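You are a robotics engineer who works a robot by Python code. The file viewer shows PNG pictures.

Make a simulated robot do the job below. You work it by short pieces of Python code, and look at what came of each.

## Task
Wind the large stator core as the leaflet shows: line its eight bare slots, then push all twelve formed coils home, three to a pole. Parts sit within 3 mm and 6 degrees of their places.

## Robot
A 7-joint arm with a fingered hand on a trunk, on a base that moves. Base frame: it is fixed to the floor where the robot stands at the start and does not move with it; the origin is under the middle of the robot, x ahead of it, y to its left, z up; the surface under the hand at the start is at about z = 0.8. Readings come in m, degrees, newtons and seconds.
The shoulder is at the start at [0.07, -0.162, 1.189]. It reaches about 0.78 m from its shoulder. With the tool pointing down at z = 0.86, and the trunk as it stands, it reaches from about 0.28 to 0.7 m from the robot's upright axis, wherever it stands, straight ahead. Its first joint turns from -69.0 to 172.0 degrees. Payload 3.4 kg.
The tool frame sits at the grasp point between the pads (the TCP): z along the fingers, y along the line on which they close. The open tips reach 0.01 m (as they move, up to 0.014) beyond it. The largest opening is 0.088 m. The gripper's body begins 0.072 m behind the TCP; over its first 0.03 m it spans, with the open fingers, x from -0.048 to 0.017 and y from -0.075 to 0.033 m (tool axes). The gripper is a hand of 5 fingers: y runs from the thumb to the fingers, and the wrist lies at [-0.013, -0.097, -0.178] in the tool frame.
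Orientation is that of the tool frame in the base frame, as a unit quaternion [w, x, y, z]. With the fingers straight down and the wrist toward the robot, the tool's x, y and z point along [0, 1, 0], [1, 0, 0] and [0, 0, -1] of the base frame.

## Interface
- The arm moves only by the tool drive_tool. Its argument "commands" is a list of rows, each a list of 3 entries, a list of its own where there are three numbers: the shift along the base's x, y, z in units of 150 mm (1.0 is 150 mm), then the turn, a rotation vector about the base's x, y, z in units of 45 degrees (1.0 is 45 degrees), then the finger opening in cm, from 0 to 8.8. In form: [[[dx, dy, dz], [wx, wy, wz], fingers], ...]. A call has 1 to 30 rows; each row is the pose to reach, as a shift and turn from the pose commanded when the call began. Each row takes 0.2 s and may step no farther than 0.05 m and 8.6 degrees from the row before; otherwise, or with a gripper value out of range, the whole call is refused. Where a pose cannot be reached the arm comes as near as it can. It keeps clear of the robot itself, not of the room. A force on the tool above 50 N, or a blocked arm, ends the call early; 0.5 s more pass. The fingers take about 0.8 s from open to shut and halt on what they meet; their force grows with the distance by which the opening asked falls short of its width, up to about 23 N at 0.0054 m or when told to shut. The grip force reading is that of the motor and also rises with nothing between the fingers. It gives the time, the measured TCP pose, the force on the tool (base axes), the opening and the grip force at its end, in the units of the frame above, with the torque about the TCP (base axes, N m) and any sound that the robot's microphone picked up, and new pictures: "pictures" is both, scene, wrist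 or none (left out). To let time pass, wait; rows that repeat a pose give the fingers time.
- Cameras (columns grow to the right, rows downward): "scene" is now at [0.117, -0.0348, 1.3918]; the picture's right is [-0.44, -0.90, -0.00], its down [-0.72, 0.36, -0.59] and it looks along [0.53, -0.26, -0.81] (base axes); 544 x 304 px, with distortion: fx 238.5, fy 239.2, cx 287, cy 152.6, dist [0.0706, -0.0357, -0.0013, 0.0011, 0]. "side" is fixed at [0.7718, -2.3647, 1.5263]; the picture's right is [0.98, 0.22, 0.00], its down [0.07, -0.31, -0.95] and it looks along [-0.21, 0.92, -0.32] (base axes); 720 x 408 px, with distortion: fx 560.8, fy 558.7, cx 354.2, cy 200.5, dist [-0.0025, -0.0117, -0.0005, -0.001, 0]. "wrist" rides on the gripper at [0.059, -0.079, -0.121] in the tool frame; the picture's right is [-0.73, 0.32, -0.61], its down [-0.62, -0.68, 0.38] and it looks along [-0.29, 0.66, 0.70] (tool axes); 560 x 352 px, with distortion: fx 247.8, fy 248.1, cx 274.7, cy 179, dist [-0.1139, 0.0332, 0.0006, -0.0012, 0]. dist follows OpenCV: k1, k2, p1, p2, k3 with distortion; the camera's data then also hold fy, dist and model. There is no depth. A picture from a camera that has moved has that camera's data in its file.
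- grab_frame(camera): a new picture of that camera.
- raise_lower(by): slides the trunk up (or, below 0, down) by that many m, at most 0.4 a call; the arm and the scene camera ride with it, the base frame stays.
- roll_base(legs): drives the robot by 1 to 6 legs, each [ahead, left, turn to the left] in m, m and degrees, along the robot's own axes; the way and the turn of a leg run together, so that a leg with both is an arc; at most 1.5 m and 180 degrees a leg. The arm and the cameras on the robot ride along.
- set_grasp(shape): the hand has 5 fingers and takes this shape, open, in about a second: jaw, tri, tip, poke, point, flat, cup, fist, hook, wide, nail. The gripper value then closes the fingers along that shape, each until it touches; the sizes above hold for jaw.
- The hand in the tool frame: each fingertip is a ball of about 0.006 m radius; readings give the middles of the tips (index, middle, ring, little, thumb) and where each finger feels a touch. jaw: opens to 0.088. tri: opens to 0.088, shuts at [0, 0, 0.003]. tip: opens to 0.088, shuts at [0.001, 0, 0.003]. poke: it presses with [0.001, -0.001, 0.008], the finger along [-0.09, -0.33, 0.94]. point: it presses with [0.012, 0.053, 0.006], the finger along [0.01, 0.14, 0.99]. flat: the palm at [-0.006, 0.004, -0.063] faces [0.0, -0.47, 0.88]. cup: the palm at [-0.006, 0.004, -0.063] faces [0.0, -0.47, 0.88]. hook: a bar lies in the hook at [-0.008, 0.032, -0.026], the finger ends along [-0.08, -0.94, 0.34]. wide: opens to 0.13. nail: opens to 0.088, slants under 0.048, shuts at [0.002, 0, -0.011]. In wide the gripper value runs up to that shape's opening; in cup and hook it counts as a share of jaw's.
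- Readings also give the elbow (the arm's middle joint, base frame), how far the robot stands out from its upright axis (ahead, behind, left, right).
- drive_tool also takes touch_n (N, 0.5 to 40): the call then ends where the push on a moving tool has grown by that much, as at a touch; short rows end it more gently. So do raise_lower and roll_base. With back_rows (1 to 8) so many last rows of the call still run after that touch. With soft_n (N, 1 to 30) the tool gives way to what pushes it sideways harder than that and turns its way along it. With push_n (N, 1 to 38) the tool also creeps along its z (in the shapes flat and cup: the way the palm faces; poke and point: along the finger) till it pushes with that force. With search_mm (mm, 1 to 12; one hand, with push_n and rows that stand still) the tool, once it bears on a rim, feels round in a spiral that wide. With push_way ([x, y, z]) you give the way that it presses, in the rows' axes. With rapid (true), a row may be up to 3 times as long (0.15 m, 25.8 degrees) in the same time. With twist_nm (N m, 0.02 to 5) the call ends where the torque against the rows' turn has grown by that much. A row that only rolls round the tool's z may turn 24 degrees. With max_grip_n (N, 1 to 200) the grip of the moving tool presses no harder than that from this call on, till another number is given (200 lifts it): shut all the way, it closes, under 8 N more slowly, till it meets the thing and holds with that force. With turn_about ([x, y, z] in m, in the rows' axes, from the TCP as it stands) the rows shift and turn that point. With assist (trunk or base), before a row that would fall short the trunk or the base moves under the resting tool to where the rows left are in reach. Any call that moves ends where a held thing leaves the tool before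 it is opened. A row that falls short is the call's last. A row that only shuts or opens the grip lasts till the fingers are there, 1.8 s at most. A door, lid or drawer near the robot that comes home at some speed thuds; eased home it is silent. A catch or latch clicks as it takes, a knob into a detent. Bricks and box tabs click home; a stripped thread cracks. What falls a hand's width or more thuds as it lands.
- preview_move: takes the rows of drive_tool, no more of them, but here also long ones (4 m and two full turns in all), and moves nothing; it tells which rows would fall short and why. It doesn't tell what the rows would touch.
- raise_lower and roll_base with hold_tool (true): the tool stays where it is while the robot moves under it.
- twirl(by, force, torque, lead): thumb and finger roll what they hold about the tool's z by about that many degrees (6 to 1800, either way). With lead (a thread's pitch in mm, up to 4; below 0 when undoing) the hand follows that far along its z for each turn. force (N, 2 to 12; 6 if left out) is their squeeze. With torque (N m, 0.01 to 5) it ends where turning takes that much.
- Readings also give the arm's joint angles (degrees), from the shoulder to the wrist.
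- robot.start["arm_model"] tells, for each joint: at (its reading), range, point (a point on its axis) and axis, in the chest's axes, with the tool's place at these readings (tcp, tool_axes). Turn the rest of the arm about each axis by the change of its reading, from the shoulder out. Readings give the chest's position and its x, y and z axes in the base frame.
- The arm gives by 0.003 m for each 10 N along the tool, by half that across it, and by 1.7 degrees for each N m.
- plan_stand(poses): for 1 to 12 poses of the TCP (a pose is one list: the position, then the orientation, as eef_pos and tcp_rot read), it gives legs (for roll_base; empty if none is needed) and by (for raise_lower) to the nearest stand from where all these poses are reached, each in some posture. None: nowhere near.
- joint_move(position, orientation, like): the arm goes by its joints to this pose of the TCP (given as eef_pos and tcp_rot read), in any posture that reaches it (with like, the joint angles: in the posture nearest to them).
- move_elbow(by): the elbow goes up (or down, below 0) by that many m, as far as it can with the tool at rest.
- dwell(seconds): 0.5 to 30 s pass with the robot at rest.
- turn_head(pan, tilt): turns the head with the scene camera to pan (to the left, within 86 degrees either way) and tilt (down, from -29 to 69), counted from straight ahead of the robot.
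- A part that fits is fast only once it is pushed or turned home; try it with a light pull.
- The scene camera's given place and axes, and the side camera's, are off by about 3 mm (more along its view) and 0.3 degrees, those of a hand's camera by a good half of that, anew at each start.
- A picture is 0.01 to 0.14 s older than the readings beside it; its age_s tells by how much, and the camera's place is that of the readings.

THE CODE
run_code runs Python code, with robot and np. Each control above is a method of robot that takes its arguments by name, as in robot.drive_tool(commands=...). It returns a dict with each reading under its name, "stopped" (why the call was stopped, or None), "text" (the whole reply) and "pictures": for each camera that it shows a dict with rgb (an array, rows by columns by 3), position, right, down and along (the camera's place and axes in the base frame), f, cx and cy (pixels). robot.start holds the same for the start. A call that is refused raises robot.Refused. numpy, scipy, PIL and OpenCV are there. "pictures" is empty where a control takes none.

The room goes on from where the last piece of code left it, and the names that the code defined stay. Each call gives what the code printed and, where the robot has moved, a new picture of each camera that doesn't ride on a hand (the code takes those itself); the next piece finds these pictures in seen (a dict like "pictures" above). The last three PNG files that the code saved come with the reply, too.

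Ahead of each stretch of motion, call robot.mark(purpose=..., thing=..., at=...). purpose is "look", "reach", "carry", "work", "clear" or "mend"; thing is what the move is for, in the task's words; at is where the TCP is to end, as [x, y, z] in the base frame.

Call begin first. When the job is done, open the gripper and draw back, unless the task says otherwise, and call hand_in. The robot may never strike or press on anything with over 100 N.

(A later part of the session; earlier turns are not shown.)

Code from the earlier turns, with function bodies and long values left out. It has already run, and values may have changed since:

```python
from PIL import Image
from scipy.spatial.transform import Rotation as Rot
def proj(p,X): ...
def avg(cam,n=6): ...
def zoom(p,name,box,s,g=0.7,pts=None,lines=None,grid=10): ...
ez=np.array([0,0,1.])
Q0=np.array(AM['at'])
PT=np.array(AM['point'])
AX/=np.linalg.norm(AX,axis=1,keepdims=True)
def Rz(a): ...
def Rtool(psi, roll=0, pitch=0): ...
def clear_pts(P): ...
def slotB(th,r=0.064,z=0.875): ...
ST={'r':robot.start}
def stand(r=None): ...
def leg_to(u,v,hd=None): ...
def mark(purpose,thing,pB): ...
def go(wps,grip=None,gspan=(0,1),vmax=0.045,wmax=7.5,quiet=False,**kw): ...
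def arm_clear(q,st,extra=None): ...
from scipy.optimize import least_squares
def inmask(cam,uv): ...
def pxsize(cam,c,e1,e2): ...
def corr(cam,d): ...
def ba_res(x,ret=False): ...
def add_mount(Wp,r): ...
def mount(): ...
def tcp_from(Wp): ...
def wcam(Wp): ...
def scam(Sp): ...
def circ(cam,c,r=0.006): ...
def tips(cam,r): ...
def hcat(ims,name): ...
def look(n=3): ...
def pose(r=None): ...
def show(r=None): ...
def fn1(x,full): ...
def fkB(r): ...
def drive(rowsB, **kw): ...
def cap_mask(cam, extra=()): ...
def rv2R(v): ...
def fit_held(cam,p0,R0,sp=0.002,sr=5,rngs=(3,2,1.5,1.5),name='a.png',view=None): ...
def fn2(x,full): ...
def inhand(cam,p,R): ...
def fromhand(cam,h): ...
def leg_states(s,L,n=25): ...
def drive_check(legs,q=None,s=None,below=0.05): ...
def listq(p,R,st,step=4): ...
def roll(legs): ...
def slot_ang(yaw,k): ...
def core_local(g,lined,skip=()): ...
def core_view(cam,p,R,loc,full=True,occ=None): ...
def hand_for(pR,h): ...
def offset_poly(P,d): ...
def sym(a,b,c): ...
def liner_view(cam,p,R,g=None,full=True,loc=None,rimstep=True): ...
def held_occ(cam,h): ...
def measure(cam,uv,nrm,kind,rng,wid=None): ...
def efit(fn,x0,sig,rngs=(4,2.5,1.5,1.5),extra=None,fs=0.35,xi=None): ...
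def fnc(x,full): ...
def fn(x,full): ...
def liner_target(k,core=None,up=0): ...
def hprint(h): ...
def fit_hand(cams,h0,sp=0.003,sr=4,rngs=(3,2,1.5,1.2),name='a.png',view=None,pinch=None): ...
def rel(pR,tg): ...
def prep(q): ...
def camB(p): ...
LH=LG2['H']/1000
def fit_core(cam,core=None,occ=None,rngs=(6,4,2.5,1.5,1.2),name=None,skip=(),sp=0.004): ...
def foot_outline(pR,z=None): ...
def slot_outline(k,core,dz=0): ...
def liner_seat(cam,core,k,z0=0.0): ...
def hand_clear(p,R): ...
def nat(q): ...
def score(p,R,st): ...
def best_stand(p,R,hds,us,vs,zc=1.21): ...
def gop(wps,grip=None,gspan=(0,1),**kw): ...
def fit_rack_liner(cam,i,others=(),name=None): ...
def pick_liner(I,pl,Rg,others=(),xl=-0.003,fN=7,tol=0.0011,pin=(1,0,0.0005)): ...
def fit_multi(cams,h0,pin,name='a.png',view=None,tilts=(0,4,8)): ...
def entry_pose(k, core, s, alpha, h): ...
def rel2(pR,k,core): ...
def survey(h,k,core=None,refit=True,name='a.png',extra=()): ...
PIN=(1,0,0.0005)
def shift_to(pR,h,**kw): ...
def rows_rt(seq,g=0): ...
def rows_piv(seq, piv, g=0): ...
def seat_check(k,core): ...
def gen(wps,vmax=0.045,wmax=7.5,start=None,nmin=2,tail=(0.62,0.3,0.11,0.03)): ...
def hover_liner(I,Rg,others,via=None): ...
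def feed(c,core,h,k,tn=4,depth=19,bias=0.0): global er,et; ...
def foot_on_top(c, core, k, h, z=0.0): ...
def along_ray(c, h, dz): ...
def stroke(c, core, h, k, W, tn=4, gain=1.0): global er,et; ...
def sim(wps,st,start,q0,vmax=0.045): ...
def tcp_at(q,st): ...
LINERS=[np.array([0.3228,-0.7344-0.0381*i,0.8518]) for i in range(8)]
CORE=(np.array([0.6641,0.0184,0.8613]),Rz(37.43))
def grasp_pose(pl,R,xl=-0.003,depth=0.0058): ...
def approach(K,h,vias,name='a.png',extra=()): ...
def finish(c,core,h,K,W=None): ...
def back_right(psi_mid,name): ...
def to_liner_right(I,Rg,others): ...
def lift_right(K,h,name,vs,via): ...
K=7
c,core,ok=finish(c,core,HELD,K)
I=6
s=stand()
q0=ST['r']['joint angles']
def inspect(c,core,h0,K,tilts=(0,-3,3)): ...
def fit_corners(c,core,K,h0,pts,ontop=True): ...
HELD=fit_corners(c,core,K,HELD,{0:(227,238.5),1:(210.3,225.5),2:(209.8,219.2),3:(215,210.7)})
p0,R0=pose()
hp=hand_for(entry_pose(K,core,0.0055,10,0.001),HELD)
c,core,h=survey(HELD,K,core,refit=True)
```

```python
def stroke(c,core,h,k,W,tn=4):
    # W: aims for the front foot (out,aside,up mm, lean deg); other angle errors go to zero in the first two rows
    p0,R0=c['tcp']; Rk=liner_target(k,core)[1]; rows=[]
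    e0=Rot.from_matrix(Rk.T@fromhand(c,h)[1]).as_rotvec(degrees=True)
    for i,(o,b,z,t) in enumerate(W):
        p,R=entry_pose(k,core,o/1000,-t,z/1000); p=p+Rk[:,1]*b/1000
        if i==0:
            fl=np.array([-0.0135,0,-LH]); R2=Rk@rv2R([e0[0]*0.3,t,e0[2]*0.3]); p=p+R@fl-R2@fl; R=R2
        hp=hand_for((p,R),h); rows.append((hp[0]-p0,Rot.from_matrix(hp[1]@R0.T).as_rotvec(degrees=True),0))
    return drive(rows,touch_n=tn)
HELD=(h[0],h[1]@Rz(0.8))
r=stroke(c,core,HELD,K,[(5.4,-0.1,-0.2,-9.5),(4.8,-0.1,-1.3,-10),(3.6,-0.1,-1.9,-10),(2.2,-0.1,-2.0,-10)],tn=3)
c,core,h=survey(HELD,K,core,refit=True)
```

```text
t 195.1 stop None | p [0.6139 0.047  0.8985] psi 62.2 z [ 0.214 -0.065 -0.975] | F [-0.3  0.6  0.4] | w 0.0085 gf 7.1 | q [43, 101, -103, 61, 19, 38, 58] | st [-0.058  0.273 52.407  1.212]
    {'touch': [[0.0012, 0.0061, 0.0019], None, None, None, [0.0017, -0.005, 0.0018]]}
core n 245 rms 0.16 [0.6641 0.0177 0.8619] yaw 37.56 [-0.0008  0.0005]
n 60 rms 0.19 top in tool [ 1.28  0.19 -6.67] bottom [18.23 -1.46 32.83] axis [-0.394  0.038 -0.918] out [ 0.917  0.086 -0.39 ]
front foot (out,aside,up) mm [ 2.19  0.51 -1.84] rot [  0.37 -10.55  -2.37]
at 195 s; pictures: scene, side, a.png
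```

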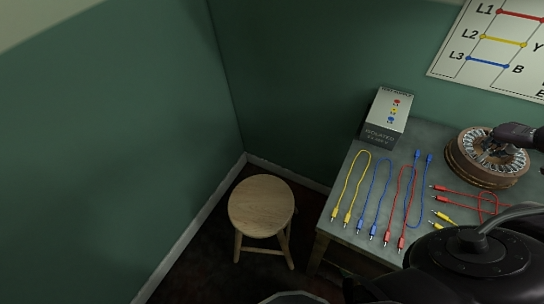

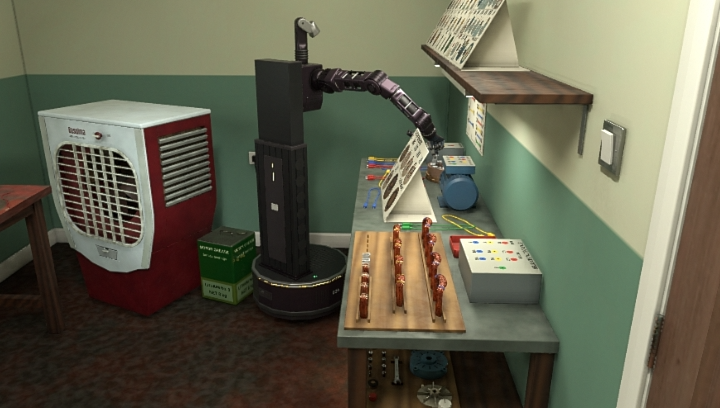

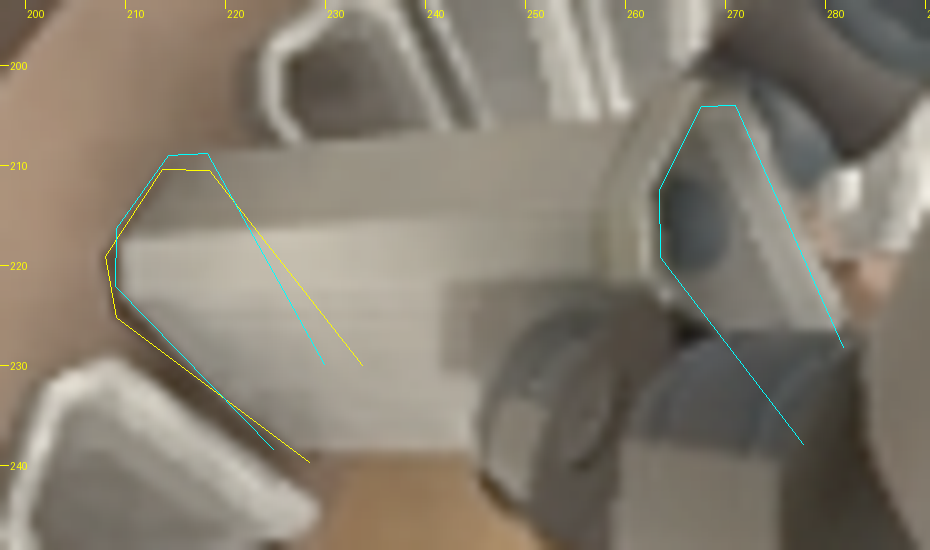

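```python
HELD=(h[0],h[1]@Rz(0.8))
c,core,ok=finish(c,core,HELD,K,[(0.6,0.1,-1.8,-10.2),(-0.8,0.1,-1.8,-9.2),(-1.0,0.1,-1.9,-7.5),(-0.9,0.1,-2.1,-5.5),(-0.7,0.1,-2.7,-3.6),(-0.4,0.1,-4,-2),(-0.1,0.1,-6.5,-1),(0,0.1,-11,-0.5),(0,0.1,-15.5,-0.5),(0,0.1,-18,-0.5)]); print(ok)
```

```text
t 197.8 stop None | p [0.6095 0.0506 0.8819] psi 64.1 z [ 0.369 -0.136 -0.919] | F [-0.2  0.4  0.2] | w 0.0086 gf 6.8 | q [56, 104, -114, 71, 31, 26, 35] | st [-0.058  0.273 52.405  1.212]
    {'touch': [[0.001, 0.0064, 0.0016], None, None, None, [-0.0003, -0.0053, 0.0016]]}
core n 221 rms 0.16 [0.6643 0.0181 0.8626] yaw 37.56 [0.     0.0011]
front foot (out,aside,up) mm [  0.94  -0.71 -18.05] rot [-0.27 -0.22 -0.1 ]
t 199.1 stop None | p [0.6099 0.0509 0.8816] psi 64.2 z [ 0.369 -0.136 -0.919] | F [-0.2 -0.7 -0.2] | w 0.0213 gf 0.0 | q [56, 104, -114, 71, 31, 26, 35] | st [-0.058  0.273 52.407  1.212]
    {'mean force': [-0.36, -0.34, 0.27]}
core n 209 rms 0.14 [0.6643 0.0182 0.8628] yaw 37.53 [-0.0008  0.0013]
slot 7 offset mm [ 0.11 -0.08 -0.35] n 27 rms 0.19
True
at 199 s; pictures: scene, side, a.png
```

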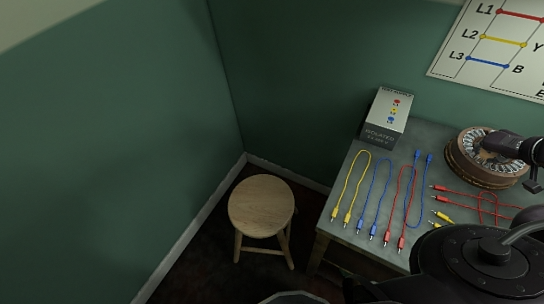

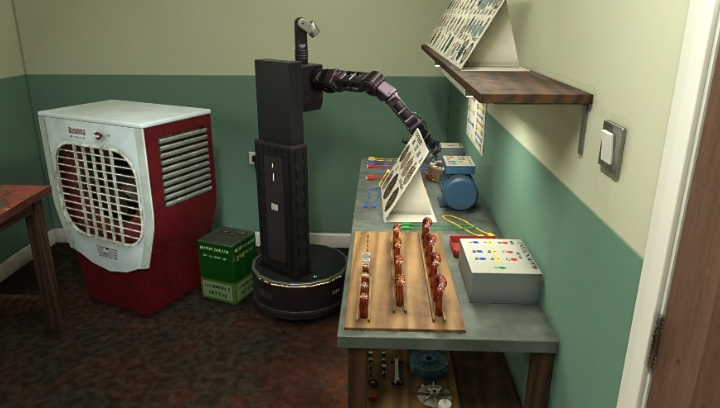

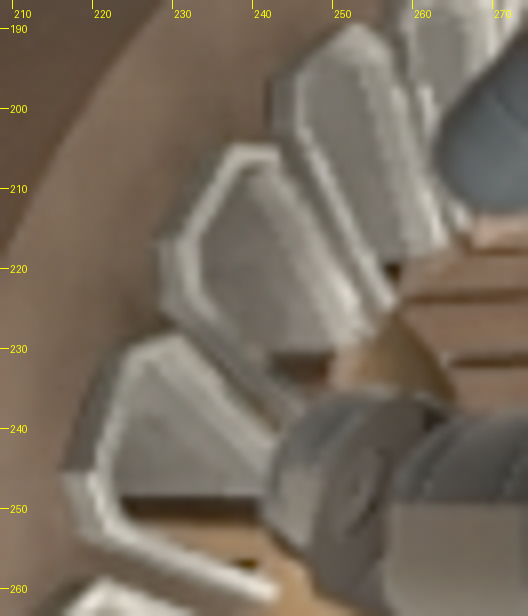

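```python
def drive_eval(legs,q,s,below=0.05):
    S_=[]
    for L in legs: S_+=leg_states(s,L,14); s=S_[-1]
    res=[arm_clear(q,a) for a in S_]
    part=min(clear_pts(np.array([p-ez*below]))[0] for p,R,a,h in res)
    tin=min(np.hypot(a[0]+0.42,a[1]-np.clip(a[1],0.23,0.5)) for a in S_)-0.261
    return dict(clr=round(float(min(min(r[2] for r in res),min(r[3] for r in res),part)),3),umax=round(float(max(a[0] for a in S_)),3),tin=round(float(tin),3)),s,res[-1][:2]
def leg_between(s,u,v,hd):
    th=np.radians(hd-s[2]); d=(Rz(-s[2])@np.array([u-s[0],v-s[1],0]))[:2]
    if abs(th)>1e-6: d=np.linalg.solve(np.array([[np.sin(th),-(1-np.cos(th))],[1-np.cos(th),np.sin(th)]])/th,d)
    return [float(d[0]),float(d[1]),float(np.degrees(th))]
I=6; s=stand(); p0,R0=pose(); q0=ST['r']['joint angles']; Rg=Rtool(0,-8); gp=grasp_pose(LINERS[I],Rg)[0]
for cu,cv,cp in ((0.47,0.10,45),(0.47,0.0,35)):
  carry=(np.array([s[0]+cu,s[1]+cv,0.97]),Rtool(cp,-8))
  a=sim([(p0+[0,0,0.035],R0),((0.52,0.16,0.96),Rtool(55,-15)),carry],s,(p0,R0),q0); print('retract',cu,cv,cp,a)
  for hd,u,dv in ((30,-0.17,0.15),(30,-0.17,0.3),(20,-0.16,0.2),(20,-0.14,0.33)):
    d,s2,tp=drive_eval([leg_between(s,u,LINERS[I][1]+dv,hd)],a['q'],s,0.012)
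    b=sim([(gp+[0,0,0.05],Rg),(gp,Rg)],s2,tp,a['q']); print('  ',hd,u,dv,d,b)
print()
Hn=inhand(dict(tcp=grasp_pose(LINERS[I],Rg,-0.0017)),LINERS[I],np.eye(3))
for hd,u,dv in ((30,-0.17,0.3),(20,-0.14,0.33)):
  s2=(u,LINERS[I][1]+dv,hd,1.21); q1=score(gp,Rg,s2)[1]
  for cu,cv,cp in ((0.45,-0.3,0),(0.42,-0.3,0)):
    carry=(np.array([u+cu,s2[1]+cv,0.98]),Rtool(cp,-8)); a=sim([(gp+[0,0,0.04],Rg),carry],s2,(gp,Rg),q1); print(hd,cu,cv,'lift',a)
    for K in (22,19):
      for h2,v2 in ((35,0.15),(35,0.22),(45,0.15)):
        d,s3,tp=drive_eval([leg_between(s2,-0.035,v2,h2)],a['q'],s2)
        hp=hand_for(entry_pose(K,CORE,0.006,10,0.012),Hn); hq=hand_for(entry_pose(K,CORE,0,0,-0.018),Hn)
        print('    ',K,h2,v2,d,tp[0].round(2),sim([((0.50,max(tp[0][1],0.0),0.975),Rtool(0,-8)),(hp[0]+[-0.008,0,0.025],hp[1]),hp,hq],s3,tp,a['q']))
```

```text
retract 0.47 0.1 45 {'n': 13, 'm': 2, 'step': 23, 'cl': 7, 'hc': 0.105, 'q': [2, 93, -21, 141, 38, -67, 70]}
   30 -0.17 0.15 {'clr': 0.006, 'umax': -0.046, 'tin': 0.101} {'n': 8, 'm': 3, 'step': 22, 'cl': 18, 'hc': 0.057, 'q': [-13, 77, -22, 125, 17, -70, 83]}
   30 -0.17 0.3 {'clr': 0.013, 'umax': -0.051, 'tin': 0.101} {'n': 10, 'm': 3, 'step': 12, 'cl': 18, 'hc': 0.057, 'q': [17, 102, -76, 113, 2, -34, 112]}
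   20 -0.16 0.2 {'clr': 0.0, 'umax': -0.026, 'tin': 0.101} {'n': 7, 'm': 5, 'step': 14, 'cl': 18, 'hc': 0.057, 'q': [-3, 72, -27, 122, 19, -67, 70]}
   20 -0.14 0.33 {'clr': 0.0, 'umax': -0.028, 'tin': 0.101} {'n': 9, 'm': 4, 'step': 10, 'cl': 18, 'hc': 0.057, 'q': [2, 99, -55, 114, 6, -34, 101]}
retract 0.47 0.0 35 {'n': 11, 'm': -99, 'step': 15, 'cl': 0, 'hc': 0.105, 'q': [38, 116, -74, 143, 27, -45, 79]}
   30 -0.17 0.15 {'clr': 0.006, 'umax': -0.046, 'tin': 0.101} {'n': 8, 'm': 1, 'step': 11, 'cl': 18, 'hc': 0.057, 'q': [32, 84, -73, 125, 17, -67, 95]}
   30 -0.17 0.3 {'clr': 0.012, 'umax': -0.051, 'tin': 0.101} {'n': 8, 'm': 4, 'step': 8, 'cl': 18, 'hc': 0.057, 'q': [38, 102, -93, 113, 7, -35, 102]}
   20 -0.16 0.2 {'clr': 0.0, 'umax': -0.026, 'tin': 0.101} {'n': 8, 'm': 2, 'step': 33, 'cl': 18, 'hc': 0.057, 'q': [7, 76, -40, 122, 19, -65, 76]}
   20 -0.14 0.33 {'clr': 0.0, 'umax': -0.028, 'tin': 0.101} {'n': 8, 'm': 4, 'step': 8, 'cl': 18, 'hc': 0.057, 'q': [32, 97, -82, 114, 11, -35, 91]}

30 0.45 -0.3 lift {'n': 7, 'm': 11, 'step': 7, 'cl': 19, 'hc': 0.075, 'q': [0, 134, -67, 132, -13, -27, 142]}
     22 35 0.15 {'clr': 0.007, 'umax': -0.035, 'tin': 0.132} [ 0.44 -0.11  0.98] {'n': 14, 'm': 2, 'step': 101, 'cl': 6, 'hc': 0.005, 'q': [45, 53, -33, 51, 47, -52, 8]}
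     22 35 0.22 {'clr': 0.015, 'umax': -0.035, 'tin': 0.124} [ 0.44 -0.04  0.98] {'n': 12, 'm': 7, 'step': 132, 'cl': 8, 'hc': 0.005, 'q': [43, 59, -32, 45, 58, -47, -4]}
     22 45 0.15 {'clr': 0.001, 'umax': -0.035, 'tin': 0.132} [ 0.48 -0.02  0.98] {'n': 13, 'm': 0, 'step': 115, 'cl': 7, 'hc': 0.005, 'q': [26, 66, -22, 57, 54, -48, 12]}
     19 35 0.15 {'clr': 0.007, 'umax': -0.035, 'tin': 0.132} [ 0.44 -0.11  0.98] {'n': 13, 'm': 1, 'step': 99, 'cl': 7, 'hc': 0.012, 'q': [54, 51, -45, 44, 29, -68, 57]}
     19 35 0.22 {'clr': 0.015, 'umax': -0.035, 'tin': 0.124} [ 0.44 -0.04  0.98] {'n': 12, 'm': 0, 'step': 106, 'cl': 7, 'hc': 0.012, 'q': [49, 54, -35, 39, 29, -62, 47]}
     19 45 0.15 {'clr': 0.001, 'umax': -0.035, 'tin': 0.132} [ 0.48 -0.02  0.98] {'n': 13, 'm': 6, 'step': 89, 'cl': 6, 'hc': 0.012, 'q': [38, 65, -36, 51, 35, -67, 61]}
30 0.42 -0.3 lift {'n': 8, 'm': 6, 'step': 7, 'cl': 19, 'hc': 0.073, 'q': [1, 136, -73, 137, -21, -31, 148]}
     22 35 0.15 {'clr': 0.031, 'umax': -0.035, 'tin': 0.132} [ 0.41 -0.11  0.98] {'n': 14, 'm': 3, 'step': 107, 'cl': 6, 'hc': 0.005, 'q': [46, 54, -36, 51, 49, -51, 9]}
     22 35 0.22 {'clr': 0.038, 'umax': -0.035, 'tin': 0.124} [ 0.41 -0.04  0.98] {'n': 13, 'm': 5, 'step': 134, 'cl': 8, 'hc': 0.005, 'q': [43, 59, -32, 45, 58, -47, -4]}
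     22 45 0.15 {'clr': 0.004, 'umax': -0.035, 'tin': 0.132} [ 0.45 -0.03  0.98] {'n': 13, 'm': 0, 'step': 115, 'cl': 7, 'hc': 0.005, 'q': [26, 66, -22, 57, 54, -48, 12]}
     19 35 0.15 {'clr': 0.031, 'umax': -0.035, 'tin': 0.132} [ 0.41 -0.11  0.98] {'n': 14, 'm': 2, 'step': 101, 'cl': 7, 'hc': 0.012, 'q': [54, 51, -45, 44, 29, -68, 57]}
     19 35 0.22 {'clr': 0.038, 'umax': -0.035, 'tin': 0.124} [ 0.41 -0.04  0.98] {'n': 13, 'm': 0, 'step': 107, 'cl': 7, 'hc': 0.012, 'q': [49, 54, -35, 39, 29, -62, 47]}
     19 45 0.15 {'clr': 0.004, 'umax': -0.035, 'tin': 0.132} [ 0.45 -0.03  0.98] {'n': 13, 'm': 5, 'step': 91, 'cl': 6, 'hc': 0.012, 'q': [38, 65, -36, 51, 35, -67, 61]}
20 0.45 -0.3 lift {'n': 7, 'm': 11, 'step': 8, 'cl': 19, 'hc': 0.075, 'q': [-16, 136, -45, 132, -5, -28, 139]}
     22 35 0.15 {'clr': 0.001, 'umax': -0.035, 'tin': 0.132} [ 0.47 -0.03  0.98] {'n': 13, 'm': 3, 'step': 107, 'cl': 6, 'hc': 0.005, 'q': [46, 54, -36, 51, 49, -51, 9]}
     22 35 0.22 {'clr': 0.0, 'umax': -0.035, 'tin': 0.124} [0.47 0.04 0.98] {'n': 13, 'm': 0, 'step': 134, 'cl': 9, 'hc': 0.005, 'q': [38, 44, 11, 45, -151, 59, 161]}
     22 45 0.15 {'clr': 0.0, 'umax': -0.029, 'tin': 0.132} [0.49 0.07 0.98] {'n': 14, 'm': 0, 'step': 117, 'cl': 7, 'hc': 0.005, 'q': [26, 66, -22, 57, 54, -48, 12]}
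     19 35 0.15 {'clr': 0.001, 'umax': -0.035, 'tin': 0.132} [ 0.47 -0.03  0.98] {'n': 13, 'm': 2, 'step': 102, 'cl': 7, 'hc': 0.012, 'q': [54, 51, -45, 44, 29, -68, 57]}
     19 35 0.22 {'clr': 0.0, 'umax': -0.035, 'tin': 0.124} [0.47 0.04 0.98] {'n': 13, 'm': 0, 'step': 107, 'cl': 7, 'hc': 0.012, 'q': [49, 54, -35, 39, 29, -62, 47]}
     19 45 0.15 {'clr': 0.0, 'umax': -0.029, 'tin': 0.132} [0.49 0.07 0.98] {'n': 15, 'm': 6, 'step': 89, 'cl': 6, 'hc': 0.012, 'q': [38, 65, -36, 51, 35, -67, 61]}
20 0.42 -0.3 lift {'n': 7, 'm': 6, 'step': 8, 'cl': 19, 'hc': 0.076, 'q': [-12, 136, -51, 137, -9, -32, 140]}
     22 35 0.15 {'clr': 0.001, 'umax': -0.035, 'tin': 0.132} [ 0.45 -0.04  0.98] {'n': 13, 'm': 3, 'step': 100, 'cl': 6, 'hc': 0.005, 'q': [45, 53, -33, 51, 47, -52, 8]}
     22 35 0.22 {'clr': 0.006, 'umax': -0.035, 'tin': 0.124} [0.45 0.03 0.98] {'n': 13, 'm': 0, 'step': 133, 'cl': 9, 'hc': 0.005, 'q': [38, 44, 11, 45, -151, 59, 161]}
     22 45 0.15 {'clr': 0.001, 'umax': -0.029, 'tin': 0.132} [0.47 0.05 0.98] {'n': 14, 'm': 0, 'step': 116, 'cl': 7, 'hc': 0.005, 'q': [26, 66, -22, 57, 54, -48, 12]}
     19 35 0.15 {'clr': 0.001, 'umax': -0.035, 'tin': 0.132} [ 0.45 -0.04  0.98] {'n': 13, 'm': 3, 'step': 103, 'cl': 7, 'hc': 0.012, 'q': [54, 51, -45, 44, 29, -68, 57]}
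     19 35 0.22 {'clr': 0.006, 'umax': -0.035, 'tin': 0.124} [0.45 0.03 0.98] {'n': 13, 'm': 8, 'step': 95, 'cl': 7, 'hc': 0.012, 'q': [50, 55, -39, 39, 31, -62, 48]}
     19 45 0.15 {'clr': 0.001, 'umax': -0.029, 'tin': 0.132} [0.47 0.05 0.98] {'n': 14, 'm': 6, 'step': 87, 'cl': 6, 'hc': 0.012, 'q': [38, 65, -36, 51, 35, -67, 61]}
at 199 s; pictures: none, as the robot has not moved
```

```python
import inspect as _insp, time
names=['pose','stand','show','mark','Rtool','go','gop','gen','check','preview','rows_of','drive','roll','leg_to','leg_between','drive_check','drive_eval','sim','solve','score','best_stand','hand_clear','clear_pts','arm_clear','fk','look','avg','scam','cap_mask','polymask','proj','ray','onz','tri','rect','zoom','hcat','efit','overlay','seg','fit_core','inhand','fromhand','hand_for','fit_multi','liner_view','liner_target','entry_pose','rel2','survey','inspect','fit_corners','foot_on_top','slot_outline','seat_check','liner_seat','hover_liner','pick_liner','grasp_pose','fit_rack_liner','lift_right','back_right','to_liner_right','approach','shift_to','stroke','finish']
g=globals()
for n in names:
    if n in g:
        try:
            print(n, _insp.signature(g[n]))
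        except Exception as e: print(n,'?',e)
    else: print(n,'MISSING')
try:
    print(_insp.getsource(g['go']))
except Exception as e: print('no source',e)
show()
```

```text
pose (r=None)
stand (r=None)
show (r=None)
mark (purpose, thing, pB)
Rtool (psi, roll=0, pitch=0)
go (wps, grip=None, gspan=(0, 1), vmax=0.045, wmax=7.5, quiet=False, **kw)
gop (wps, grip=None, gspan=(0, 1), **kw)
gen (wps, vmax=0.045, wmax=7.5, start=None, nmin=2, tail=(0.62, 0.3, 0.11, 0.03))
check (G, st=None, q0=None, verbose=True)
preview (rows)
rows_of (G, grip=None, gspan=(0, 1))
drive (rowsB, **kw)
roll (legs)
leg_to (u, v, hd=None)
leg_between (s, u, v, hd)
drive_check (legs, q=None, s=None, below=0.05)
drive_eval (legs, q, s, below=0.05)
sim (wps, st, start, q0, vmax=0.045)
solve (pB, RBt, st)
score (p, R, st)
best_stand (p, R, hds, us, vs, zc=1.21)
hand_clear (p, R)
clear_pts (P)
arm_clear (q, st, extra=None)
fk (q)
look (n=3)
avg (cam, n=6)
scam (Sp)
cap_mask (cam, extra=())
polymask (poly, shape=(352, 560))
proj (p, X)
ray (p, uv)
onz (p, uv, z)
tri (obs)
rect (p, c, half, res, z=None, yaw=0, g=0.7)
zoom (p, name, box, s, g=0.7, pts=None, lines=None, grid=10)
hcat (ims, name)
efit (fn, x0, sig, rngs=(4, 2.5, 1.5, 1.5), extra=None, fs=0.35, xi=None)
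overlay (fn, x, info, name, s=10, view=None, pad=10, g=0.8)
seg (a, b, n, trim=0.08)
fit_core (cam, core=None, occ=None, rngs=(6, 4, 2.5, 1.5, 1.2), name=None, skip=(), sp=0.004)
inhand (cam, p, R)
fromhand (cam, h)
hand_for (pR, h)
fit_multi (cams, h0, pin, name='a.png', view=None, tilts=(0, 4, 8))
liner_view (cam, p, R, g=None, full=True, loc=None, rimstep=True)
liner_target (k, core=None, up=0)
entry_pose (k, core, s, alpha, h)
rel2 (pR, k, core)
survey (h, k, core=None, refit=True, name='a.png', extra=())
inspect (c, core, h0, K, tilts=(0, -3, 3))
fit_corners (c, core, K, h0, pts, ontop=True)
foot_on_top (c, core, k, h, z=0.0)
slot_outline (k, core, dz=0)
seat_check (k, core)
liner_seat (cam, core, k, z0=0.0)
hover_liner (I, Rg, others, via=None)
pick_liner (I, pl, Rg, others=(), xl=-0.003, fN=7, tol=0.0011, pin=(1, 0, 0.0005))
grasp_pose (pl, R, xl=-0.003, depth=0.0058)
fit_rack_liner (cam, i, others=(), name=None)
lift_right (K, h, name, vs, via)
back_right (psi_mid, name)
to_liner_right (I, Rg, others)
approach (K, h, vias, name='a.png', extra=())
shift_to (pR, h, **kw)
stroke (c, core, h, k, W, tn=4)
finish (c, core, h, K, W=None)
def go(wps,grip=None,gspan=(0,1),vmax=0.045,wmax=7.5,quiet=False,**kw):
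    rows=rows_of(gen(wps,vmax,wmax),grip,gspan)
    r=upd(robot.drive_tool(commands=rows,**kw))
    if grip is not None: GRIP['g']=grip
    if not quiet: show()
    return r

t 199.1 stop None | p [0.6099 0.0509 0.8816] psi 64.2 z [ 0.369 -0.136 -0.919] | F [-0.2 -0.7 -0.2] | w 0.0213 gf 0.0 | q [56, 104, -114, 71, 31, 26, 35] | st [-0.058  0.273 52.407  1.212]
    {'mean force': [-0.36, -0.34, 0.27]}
at 199 s; pictures: none, as the robot has not moved
```

```python
Sp=avg('scene',4); Sd=avg('side',4); Wc=look(3)
zoom(Sp,'a.png',(0,0,544,304),2.2,g=0.8,grid=50)
zoom(Sd,'b.png',(0,0,720,408),1.7,g=0.8,grid=50)
zoom(Wc,'c.png',(0,0,560,352),2.2,g=0.8,grid=50)
print([k for k,v in g.items() if isinstance(v,dict) and 'rgb' in v])
```

```text
['S', 'W', 'D', 'W0', 'S0', 'D0', 'c', 'W1', 'W2', 'S2', 'W3', 'Wp', 'Sp', 'C2', 'C3', 'S3', 'C0', 'C4', 'C5', 'C6', 'C7', 'S4', 'CS0', 'CS4', 'C8', 'CS2', 'CS3', 'C9', 'C10', 'C11', 'C12', 'C13', 'C14', 'C15', 'C16', 'C17', 'C18', 'c2', 'ca', 'cb', 'Sd', 'Wc']
at 199 s; pictures: a.png, b.png, c.png
```

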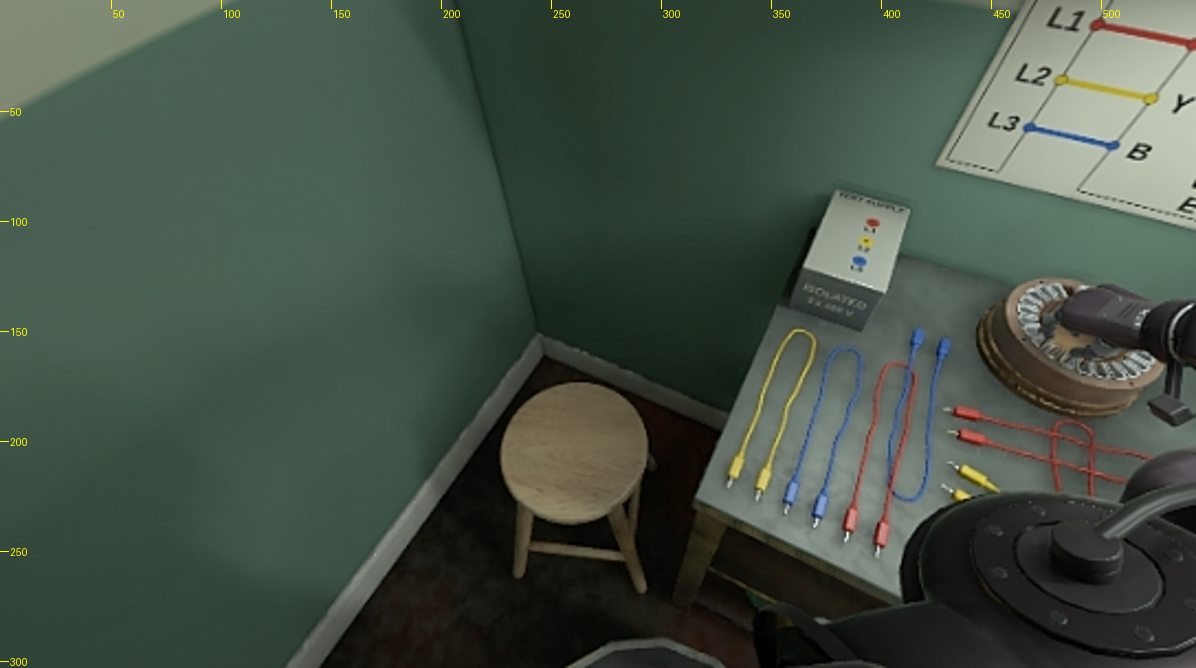

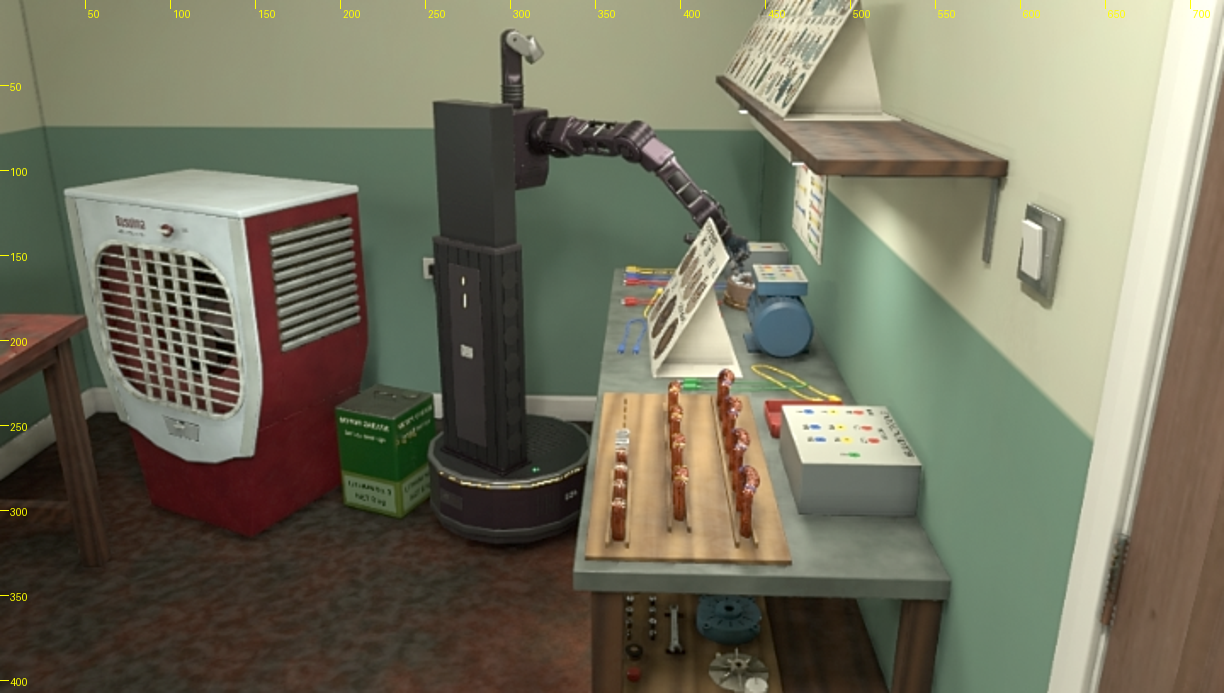

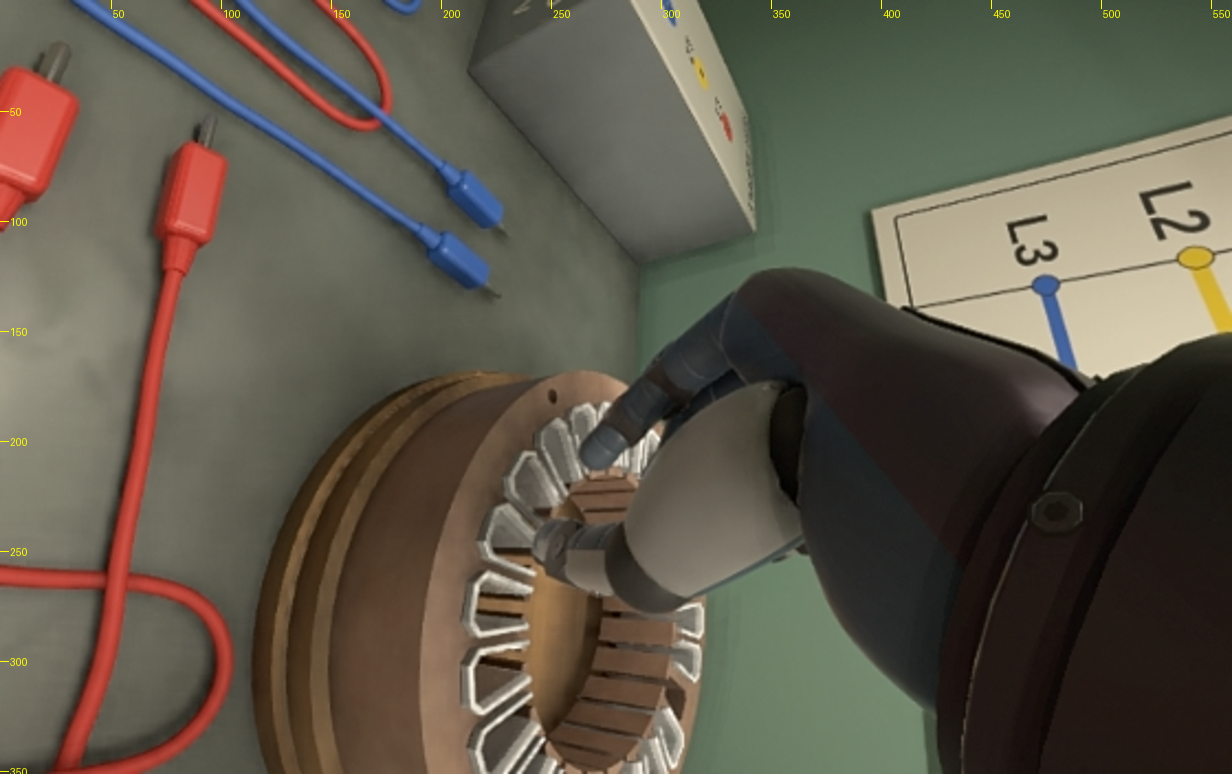

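```python
ims=[]
for n in ['S0','S2','S3','S4']:
    ims.append(zoom(g[n],None,(0,0,544,304),1.2,g=0.8,grid=100))
o=Image.new('RGB',(ims[0].width*2,ims[0].height*2))
for i,im in enumerate(ims): o.paste(im,((i%2)*im.width,(i//2)*im.height))
o.save('a.png')
ims=[]
for n in ['W0','W1','W2','W3','C2','C3']:
    ims.append(zoom(g[n],None,(0,0,560,352),1.1,g=0.8,grid=100))
o=Image.new('RGB',(ims[0].width*2,ims[0].height*3))
for i,im in enumerate(ims): o.paste(im,((i%2)*im.width,(i//2)*im.height))
o.save('b.png')
```

```text
at 199 s; pictures: a.png, b.png
```

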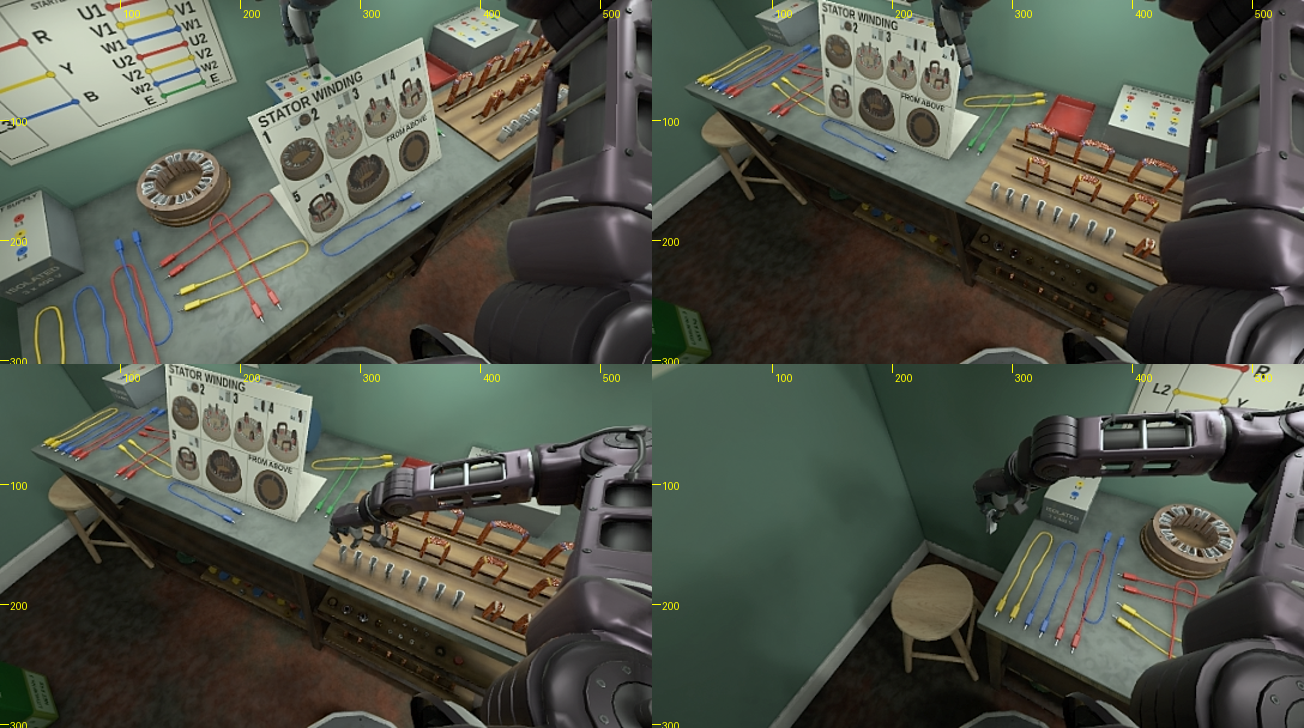

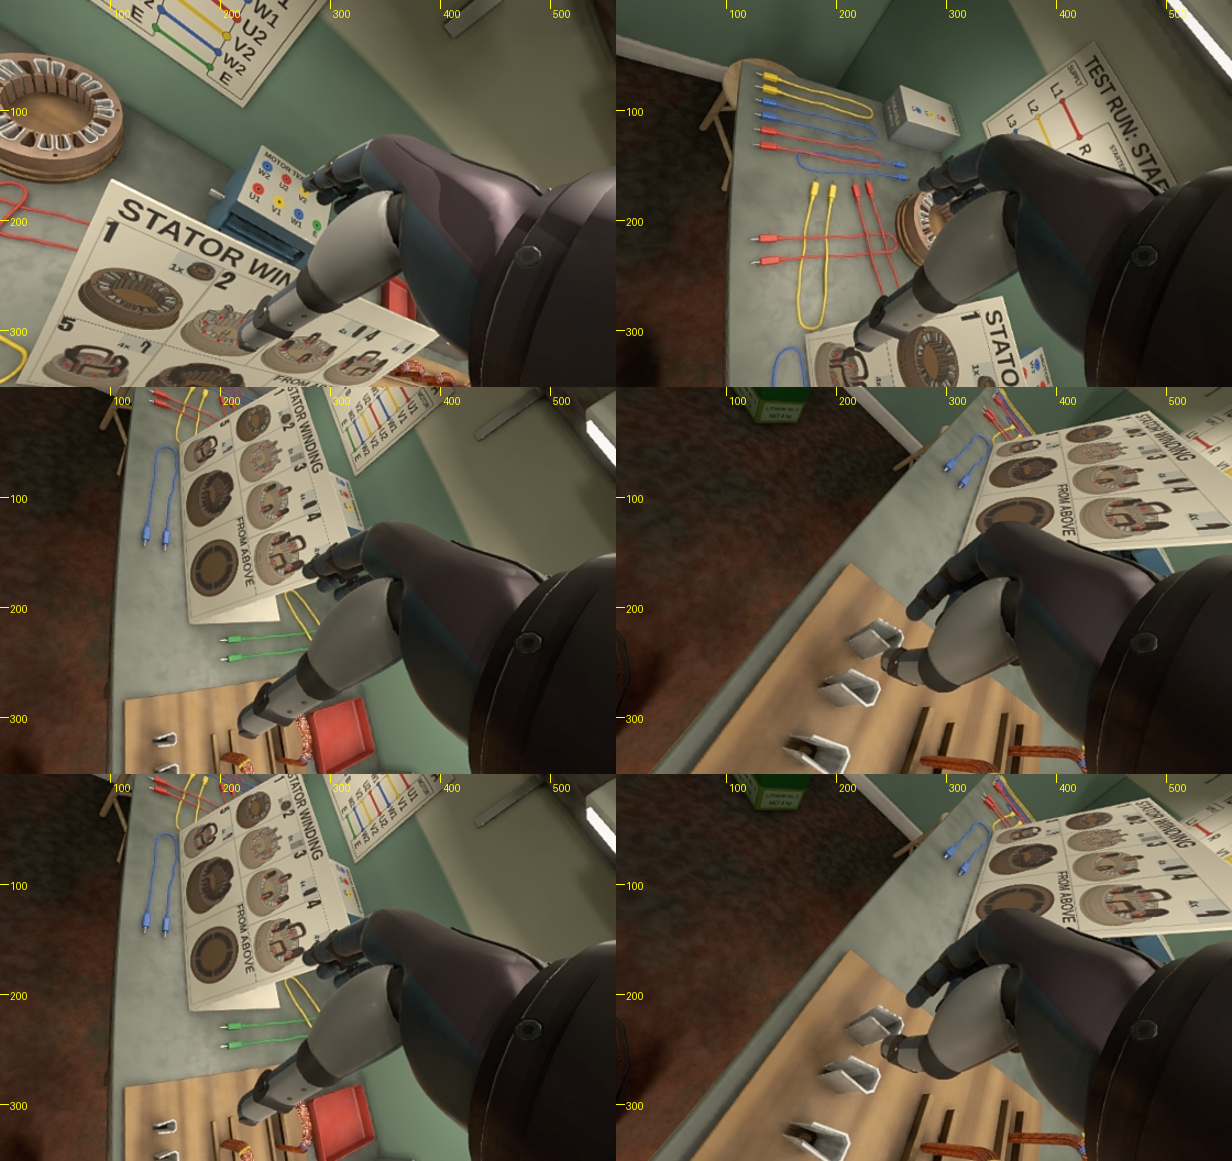

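```python
np.set_printoptions(precision=4,suppress=True,linewidth=200)
def tgt_liner(K,psi_r,rollv,pitch=0,up=0.0):
    Rg=Rtool(psi_r,rollv,pitch); pl=np.zeros(3); gp,_=grasp_pose(pl,Rg); h=(Rg.T@(pl-gp),Rg.T)
    return h,hand_for(entry_pose(K,CORE,0.006,10,0.012),h),hand_for(entry_pose(K,CORE,0,0,-0.019),h)
for K in (19,22):
  for rollv in (-15,-22,-30,-38):
    h,hp,hq=tgt_liner(K,90,rollv)
    out=[]
    for hd in (52,65):
      for u in (-0.035,-0.02):
        b=(-9,None)
        for v in np.arange(-0.1,0.36,0.05):
            s=min(score(*hp,(u,v,hd,1.21))[0],score(*hq,(u,v,hd,1.21))[0])
            if s>b[0]: b=(int(s),round(float(v),2),score(*hq,(u,v,hd,1.21))[1].tolist())
        out.append((hd,u)+b)
    print(K,rollv,'hc %.3f %.3f'%(hand_clear(*hp),hand_clear(*hq)))
    for o in out: print('    ',o)
```

```text
19 -15 hc 0.022 0.011
     (52, -0.035, 14, 0.15, [20, 80, -48, 35, 147, -43, -90])
     (52, -0.02, 15, 0.15, [-13, 83, -16, 46, 145, -38, -86])
     (65, -0.035, 11, 0.1, [158, 119, -126, 42, 81, -60, -74])
     (65, -0.02, 18, 0.15, [138, 116, -128, 38, 107, -54, -83])
19 -22 hc 0.029 0.018
     (52, -0.035, 15, 0.2, [-11, 80, -14, 35, 146, -40, -99])
     (52, -0.02, 9, 0.1, [-40, 91, -2, 64, 149, -16, -81])
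     (65, -0.035, 21, 0.15, [149, 121, -119, 43, 85, -55, -82])
     (65, -0.02, 20, 0.15, [150, 127, -113, 52, 75, -59, -78])
19 -30 hc 0.038 0.026
     (52, -0.035, 8, 0.25, [-26, 78, -1, 33, 156, -37, -114])
     (52, -0.02, 12, 0.25, [157, 119, -134, 44, 91, -49, -94])
     (65, -0.035, 21, 0.2, [133, 121, -124, 42, 108, -42, -95])
     (65, -0.02, 23, 0.2, [124, 123, -124, 50, 112, -38, -91])
19 -38 hc 0.046 0.035
     (52, -0.035, 11, 0.25, [157, 120, -135, 47, 91, -41, -97])
     (52, -0.02, 17, 0.25, [153, 124, -130, 54, 85, -42, -92])
     (65, -0.035, 21, 0.2, [127, 125, -125, 53, 108, -30, -93])
     (65, -0.02, 20, 0.2, [119, 127, -126, 59, 111, -25, -90])
22 -15 hc 0.030 0.010
     (52, -0.035, -9, None)
     (52, -0.02, -9, None)
     (65, -0.035, -9, None)
     (65, -0.02, -9, None)
22 -22 hc 0.044 0.024
     (52, -0.035, -9, None)
     (52, -0.02, 1, -0.05, [69, 57, -104, 22, 162, -58, -121])
     (65, -0.035, -9, None)
     (65, -0.02, 5, -0.05, [47, 76, -78, 30, 158, -56, -122])
22 -30 hc 0.058 0.039
     (52, -0.035, -3, 0.05, [46, 62, -39, 18, 122, -66, -131])
     (52, -0.02, 0, 0.1, [28, 68, -21, 27, 122, -67, -131])
     (65, -0.035, -6, -0.05, [40, 78, -72, 35, 164, -48, -130])
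     (65, -0.02, 0, 0.05, [-20, 78, -2, 36, 153, -57, -134])
22 -38 hc 0.067 0.055
     (52, -0.035, -9, None)
     (52, -0.02, 0, 0.15, [12, 69, -6, 26, 128, -67, -143])
     (65, -0.035, -4, 0.05, [169, 117, -145, 36, 108, -63, -131])
     (65, -0.02, 6, 0.1, [159, 118, -134, 36, 109, -68, -135])
at 199 s; pictures: none, as the robot has not moved
```

```python
t0=time.time()
for psi_r in (90,78,68):
  for rollv,pitch in ((-22,0),(-30,0),(-25,8),(-25,-8)):
    h,hp,hq=tgt_liner(22,psi_r,rollv,pitch)
    out=[]
    for hd,zc in ((52,1.21),(65,1.21),(65,1.15),(78,1.21)):
        u=-0.025;b=(-9,None)
        for v in np.arange(-0.1,0.31,0.05):
            s=min(score(*hp,(u,v,hd,zc))[0],score(*hq,(u,v,hd,zc))[0])
            if s>b[0]: b=(int(s),round(float(v),2))
        out.append((hd,zc)+b)
    print(psi_r,rollv,pitch,'hc %.3f'%hand_clear(*hq),out)
print(time.time()-t0)
print(AX.round(2) if hasattr(AX,'round') else AX); print(np.array(PT).round(3)); print(Q0); print(ST['r']['trunk travel left (down, up)'],ST['r']['stands out'])
```

```text
90 -22 0 hc 0.024 [(52, 1.21, -9, None), (65, 1.21, 3, -0.05), (65, 1.15, 4, 0.05), (78, 1.21, -9, None)]
90 -30 0 hc 0.039 [(52, 1.21, -3, 0.05), (65, 1.21, 0, 0.05), (65, 1.15, 3, 0.1), (78, 1.21, 2, 0.0)]
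90 -25 8 hc 0.037 [(52, 1.21, 14, 0.05), (65, 1.21, 15, 0.0), (65, 1.15, 16, 0.1), (78, 1.21, 15, 0.0)]
90 -25 -8 hc 0.021 [(52, 1.21, -9, None), (65, 1.21, -9, None), (65, 1.15, -9, None), (78, 1.21, -9, None)]
78 -22 0 hc 0.028 [(52, 1.21, 7, 0.1), (65, 1.21, 7, 0.05), (65, 1.15, 8, 0.1), (78, 1.21, 7, 0.0)]
78 -30 0 hc 0.037 [(52, 1.21, 2, 0.1), (65, 1.21, 10, 0.1), (65, 1.15, 14, 0.15), (78, 1.21, 12, 0.05)]
78 -25 8 hc 0.029 [(52, 1.21, 20, 0.1), (65, 1.21, 19, 0.0), (65, 1.15, 24, 0.15), (78, 1.21, 23, 0.05)]
78 -25 -8 hc 0.033 [(52, 1.21, -9, None), (65, 1.21, -6, 0.05), (65, 1.15, 2, 0.1), (78, 1.21, 1, 0.0)]
68 -22 0 hc 0.022 [(52, 1.21, 10, 0.1), (65, 1.21, 9, 0.1), (65, 1.15, 18, 0.15), (78, 1.21, 14, 0.05)]
68 -30 0 hc 0.031 [(52, 1.21, 9, 0.2), (65, 1.21, 19, 0.15), (65, 1.15, 20, 0.2), (78, 1.21, 14, 0.1)]
68 -25 8 hc 0.022 [(52, 1.21, 27, 0.1), (65, 1.21, 26, 0.0), (65, 1.15, 30, 0.15), (78, 1.21, 25, 0.05)]
68 -25 -8 hc 0.028 [(52, 1.21, -8, 0.1), (65, 1.21, 8, 0.1), (65, 1.15, 11, 0.15), (78, 1.21, 10, 0.05)]
2.012444019317627
[[ 0.   -1.    0.  ]
 [ 0.39 -0.   -0.92]
 [ 0.6  -0.76  0.25]
 [-0.36  0.02  0.93]
 [ 0.49  0.85  0.17]
 [ 0.69 -0.5   0.52]
 [ 0.6  -0.   -0.8 ]]
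[[ 0.069 -0.093  0.   ]
 [ 0.069 -0.16   0.   ]
 [ 0.125 -0.23   0.024]
 [ 0.276 -0.375  0.086]
 [ 0.339 -0.318  0.11 ]
 [ 0.426 -0.166  0.14 ]
 [ 0.46  -0.166  0.096]]
[112.78  49.17 -92.03 107.89  77.07 -80.85  59.96]
[-0.699, 0.241] [0.265, 0.261, 0.261, 0.695]
at 199 s; pictures: none, as the robot has not moved
```

```python
print((Rtool(0,0,8)@np.array([-0.013,-0.097,-0.178])).round(3))
for K,psi_r in ((19,90),(22,82)):
  for rollv,pitch in ((-20,0),(-20,5),(-20,8),(-25,8),(-20,11)):
    h,hp,hq=tgt_liner(K,psi_r,rollv,pitch)
    print(K,rollv,pitch,'hc %.3f'%hand_clear(*hq),[(round(float(v),2),int(min(score(*hp,(-0.03,v,52.4,1.21))[0],score(*hq,(-0.03,v,52.4,1.21))[0]))) for v in np.arange(0.0,0.31,0.04)])
s=stand(); p0,R0=pose(); q=ST['r']['joint angles']
for rollv,pitch in ((-20,8),):
  Rg=Rtool(90,rollv,pitch)
  for I in (6,7):
    gp=grasp_pose(LINERS[I],Rg)[0]
    for u in (-0.15,-0.19,-0.23):
        print(I,u,[(round(float(dv),2),int(score(gp,Rg,(u,LINERS[I][1]+dv,52.4,1.21))[0])) for dv in np.arange(-0.35,0.06,0.05)])
```

```text
[-0.071 -0.013  0.19 ]
19 -20 0 hc 0.016 [(0.0, 4), (0.04, 6), (0.08, 8), (0.12, 11), (0.16, 16), (0.2, 13), (0.24, -9), (0.28, -9)]
19 -20 5 hc 0.013 [(0.0, 10), (0.04, 12), (0.08, 17), (0.12, 23), (0.16, 27), (0.2, 16), (0.24, -9), (0.28, -9)]
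19 -20 8 hc 0.011 [(0.0, 15), (0.04, 18), (0.08, 23), (0.12, 31), (0.16, 27), (0.2, 17), (0.24, -9), (0.28, -9)]
19 -25 8 hc 0.016 [(0.0, 12), (0.04, 16), (0.08, 21), (0.12, 29), (0.16, 28), (0.2, 17), (0.24, 16), (0.28, -9)]
19 -20 11 hc 0.009 [(0.0, 18), (0.04, 21), (0.08, 26), (0.12, 33), (0.16, 27), (0.2, 18), (0.24, -5), (0.28, -9)]
22 -20 0 hc 0.028 [(0.0, 0), (0.04, -9), (0.08, -9), (0.12, -9), (0.16, -9), (0.2, -9), (0.24, -9), (0.28, -9)]
22 -20 5 hc 0.027 [(0.0, 11), (0.04, 8), (0.08, 0), (0.12, -9), (0.16, -9), (0.2, -9), (0.24, -9), (0.28, -9)]
22 -20 8 hc 0.027 [(0.0, 15), (0.04, 13), (0.08, 8), (0.12, -9), (0.16, -9), (0.2, -9), (0.24, -9), (0.28, -9)]
22 -25 8 hc 0.032 [(0.0, 16), (0.04, 16), (0.08, 18), (0.12, 15), (0.16, 2), (0.2, -9), (0.24, -9), (0.28, -9)]
22 -20 11 hc 0.027 [(0.0, 17), (0.04, 17), (0.08, 13), (0.12, 6), (0.16, -9), (0.2, -9), (0.24, -9), (0.28, -9)]
6 -0.15 [(-0.35, 35), (-0.3, 33), (-0.25, 33), (-0.2, 27), (-0.15, 21), (-0.1, 18), (-0.05, 16), (-0.0, 16), (0.05, 18)]
6 -0.19 [(-0.35, 39), (-0.3, 38), (-0.25, 38), (-0.2, 34), (-0.15, 29), (-0.1, 26), (-0.05, 24), (-0.0, 24), (0.05, 26)]
6 -0.23 [(-0.35, 43), (-0.3, 41), (-0.25, 42), (-0.2, 43), (-0.15, 38), (-0.1, 35), (-0.05, 33), (-0.0, 33), (0.05, 35)]
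7 -0.15 [(-0.35, 35), (-0.3, 33), (-0.25, 33), (-0.2, 27), (-0.15, 21), (-0.1, 18), (-0.05, 16), (-0.0, 16), (0.05, 18)]
7 -0.19 [(-0.35, 39), (-0.3, 38), (-0.25, 38), (-0.2, 34), (-0.15, 29), (-0.1, 26), (-0.05, 24), (-0.0, 24), (0.05, 26)]
7 -0.23 [(-0.35, 43), (-0.3, 41), (-0.25, 42), (-0.2, 43), (-0.15, 38), (-0.1, 35), (-0.05, 33), (-0.0, 33), (0.05, 35)]
at 199 s; pictures: none, as the robot has not moved
```

```python
Rg=Rtool(90,-24,5)
s=stand(); p0,R0=pose(); q=ST['r']['joint angles']
carry=(np.array([s[0]+0.455,s[1]+0.14,0.985]),Rtool(78,-20,5))
W=[(p0+[-0.004,0,0.035],R0),((0.54,0.15,0.965),Rtool(68,-21,2)),carry]
a=sim(W,s,(p0,R0),q); print(a)
I=6
L=leg_to(-0.17,LINERS[I][1]-0.17,52.4)
print(drive_eval([L],a['q'],s,below=0.012))
e,s2,tp=drive_eval([L],a['q'],s,below=0.012)
gp=grasp_pose(LINERS[I],Rg)[0]
print(sim([(gp+[0,0,0.05],Rg),(gp,Rg)],s2,tp,a['q']))
print(L)
```

```text
{'n': 14, 'm': 3, 'step': 33, 'cl': 7, 'hc': 0.105, 'q': [-31, 130, -3, 140, 24, -40, 81]}
({'clr': 0.087, 'umax': -0.058, 'tin': 0.099}, (np.float64(-0.1700000000000001), np.float64(-1.1329999999999998), np.float64(52.4), np.float64(1.2124)), (array([ 0.287 , -0.994 ,  0.9848]), array([[-0.9161,  0.2526,  0.3112],
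       [ 0.2119,  0.9643, -0.1589],
       [-0.3403, -0.0796, -0.937 ]])))
{'n': 7, 'm': 0, 'step': 83, 'cl': 17, 'hc': 0.048, 'q': [9, 63, -33, 118, 29, -54, 6]}
[-1.1823778221407206, -0.7688142308997148, -0.00743542864594815]
at 199 s; pictures: none, as the robot has not moved
```

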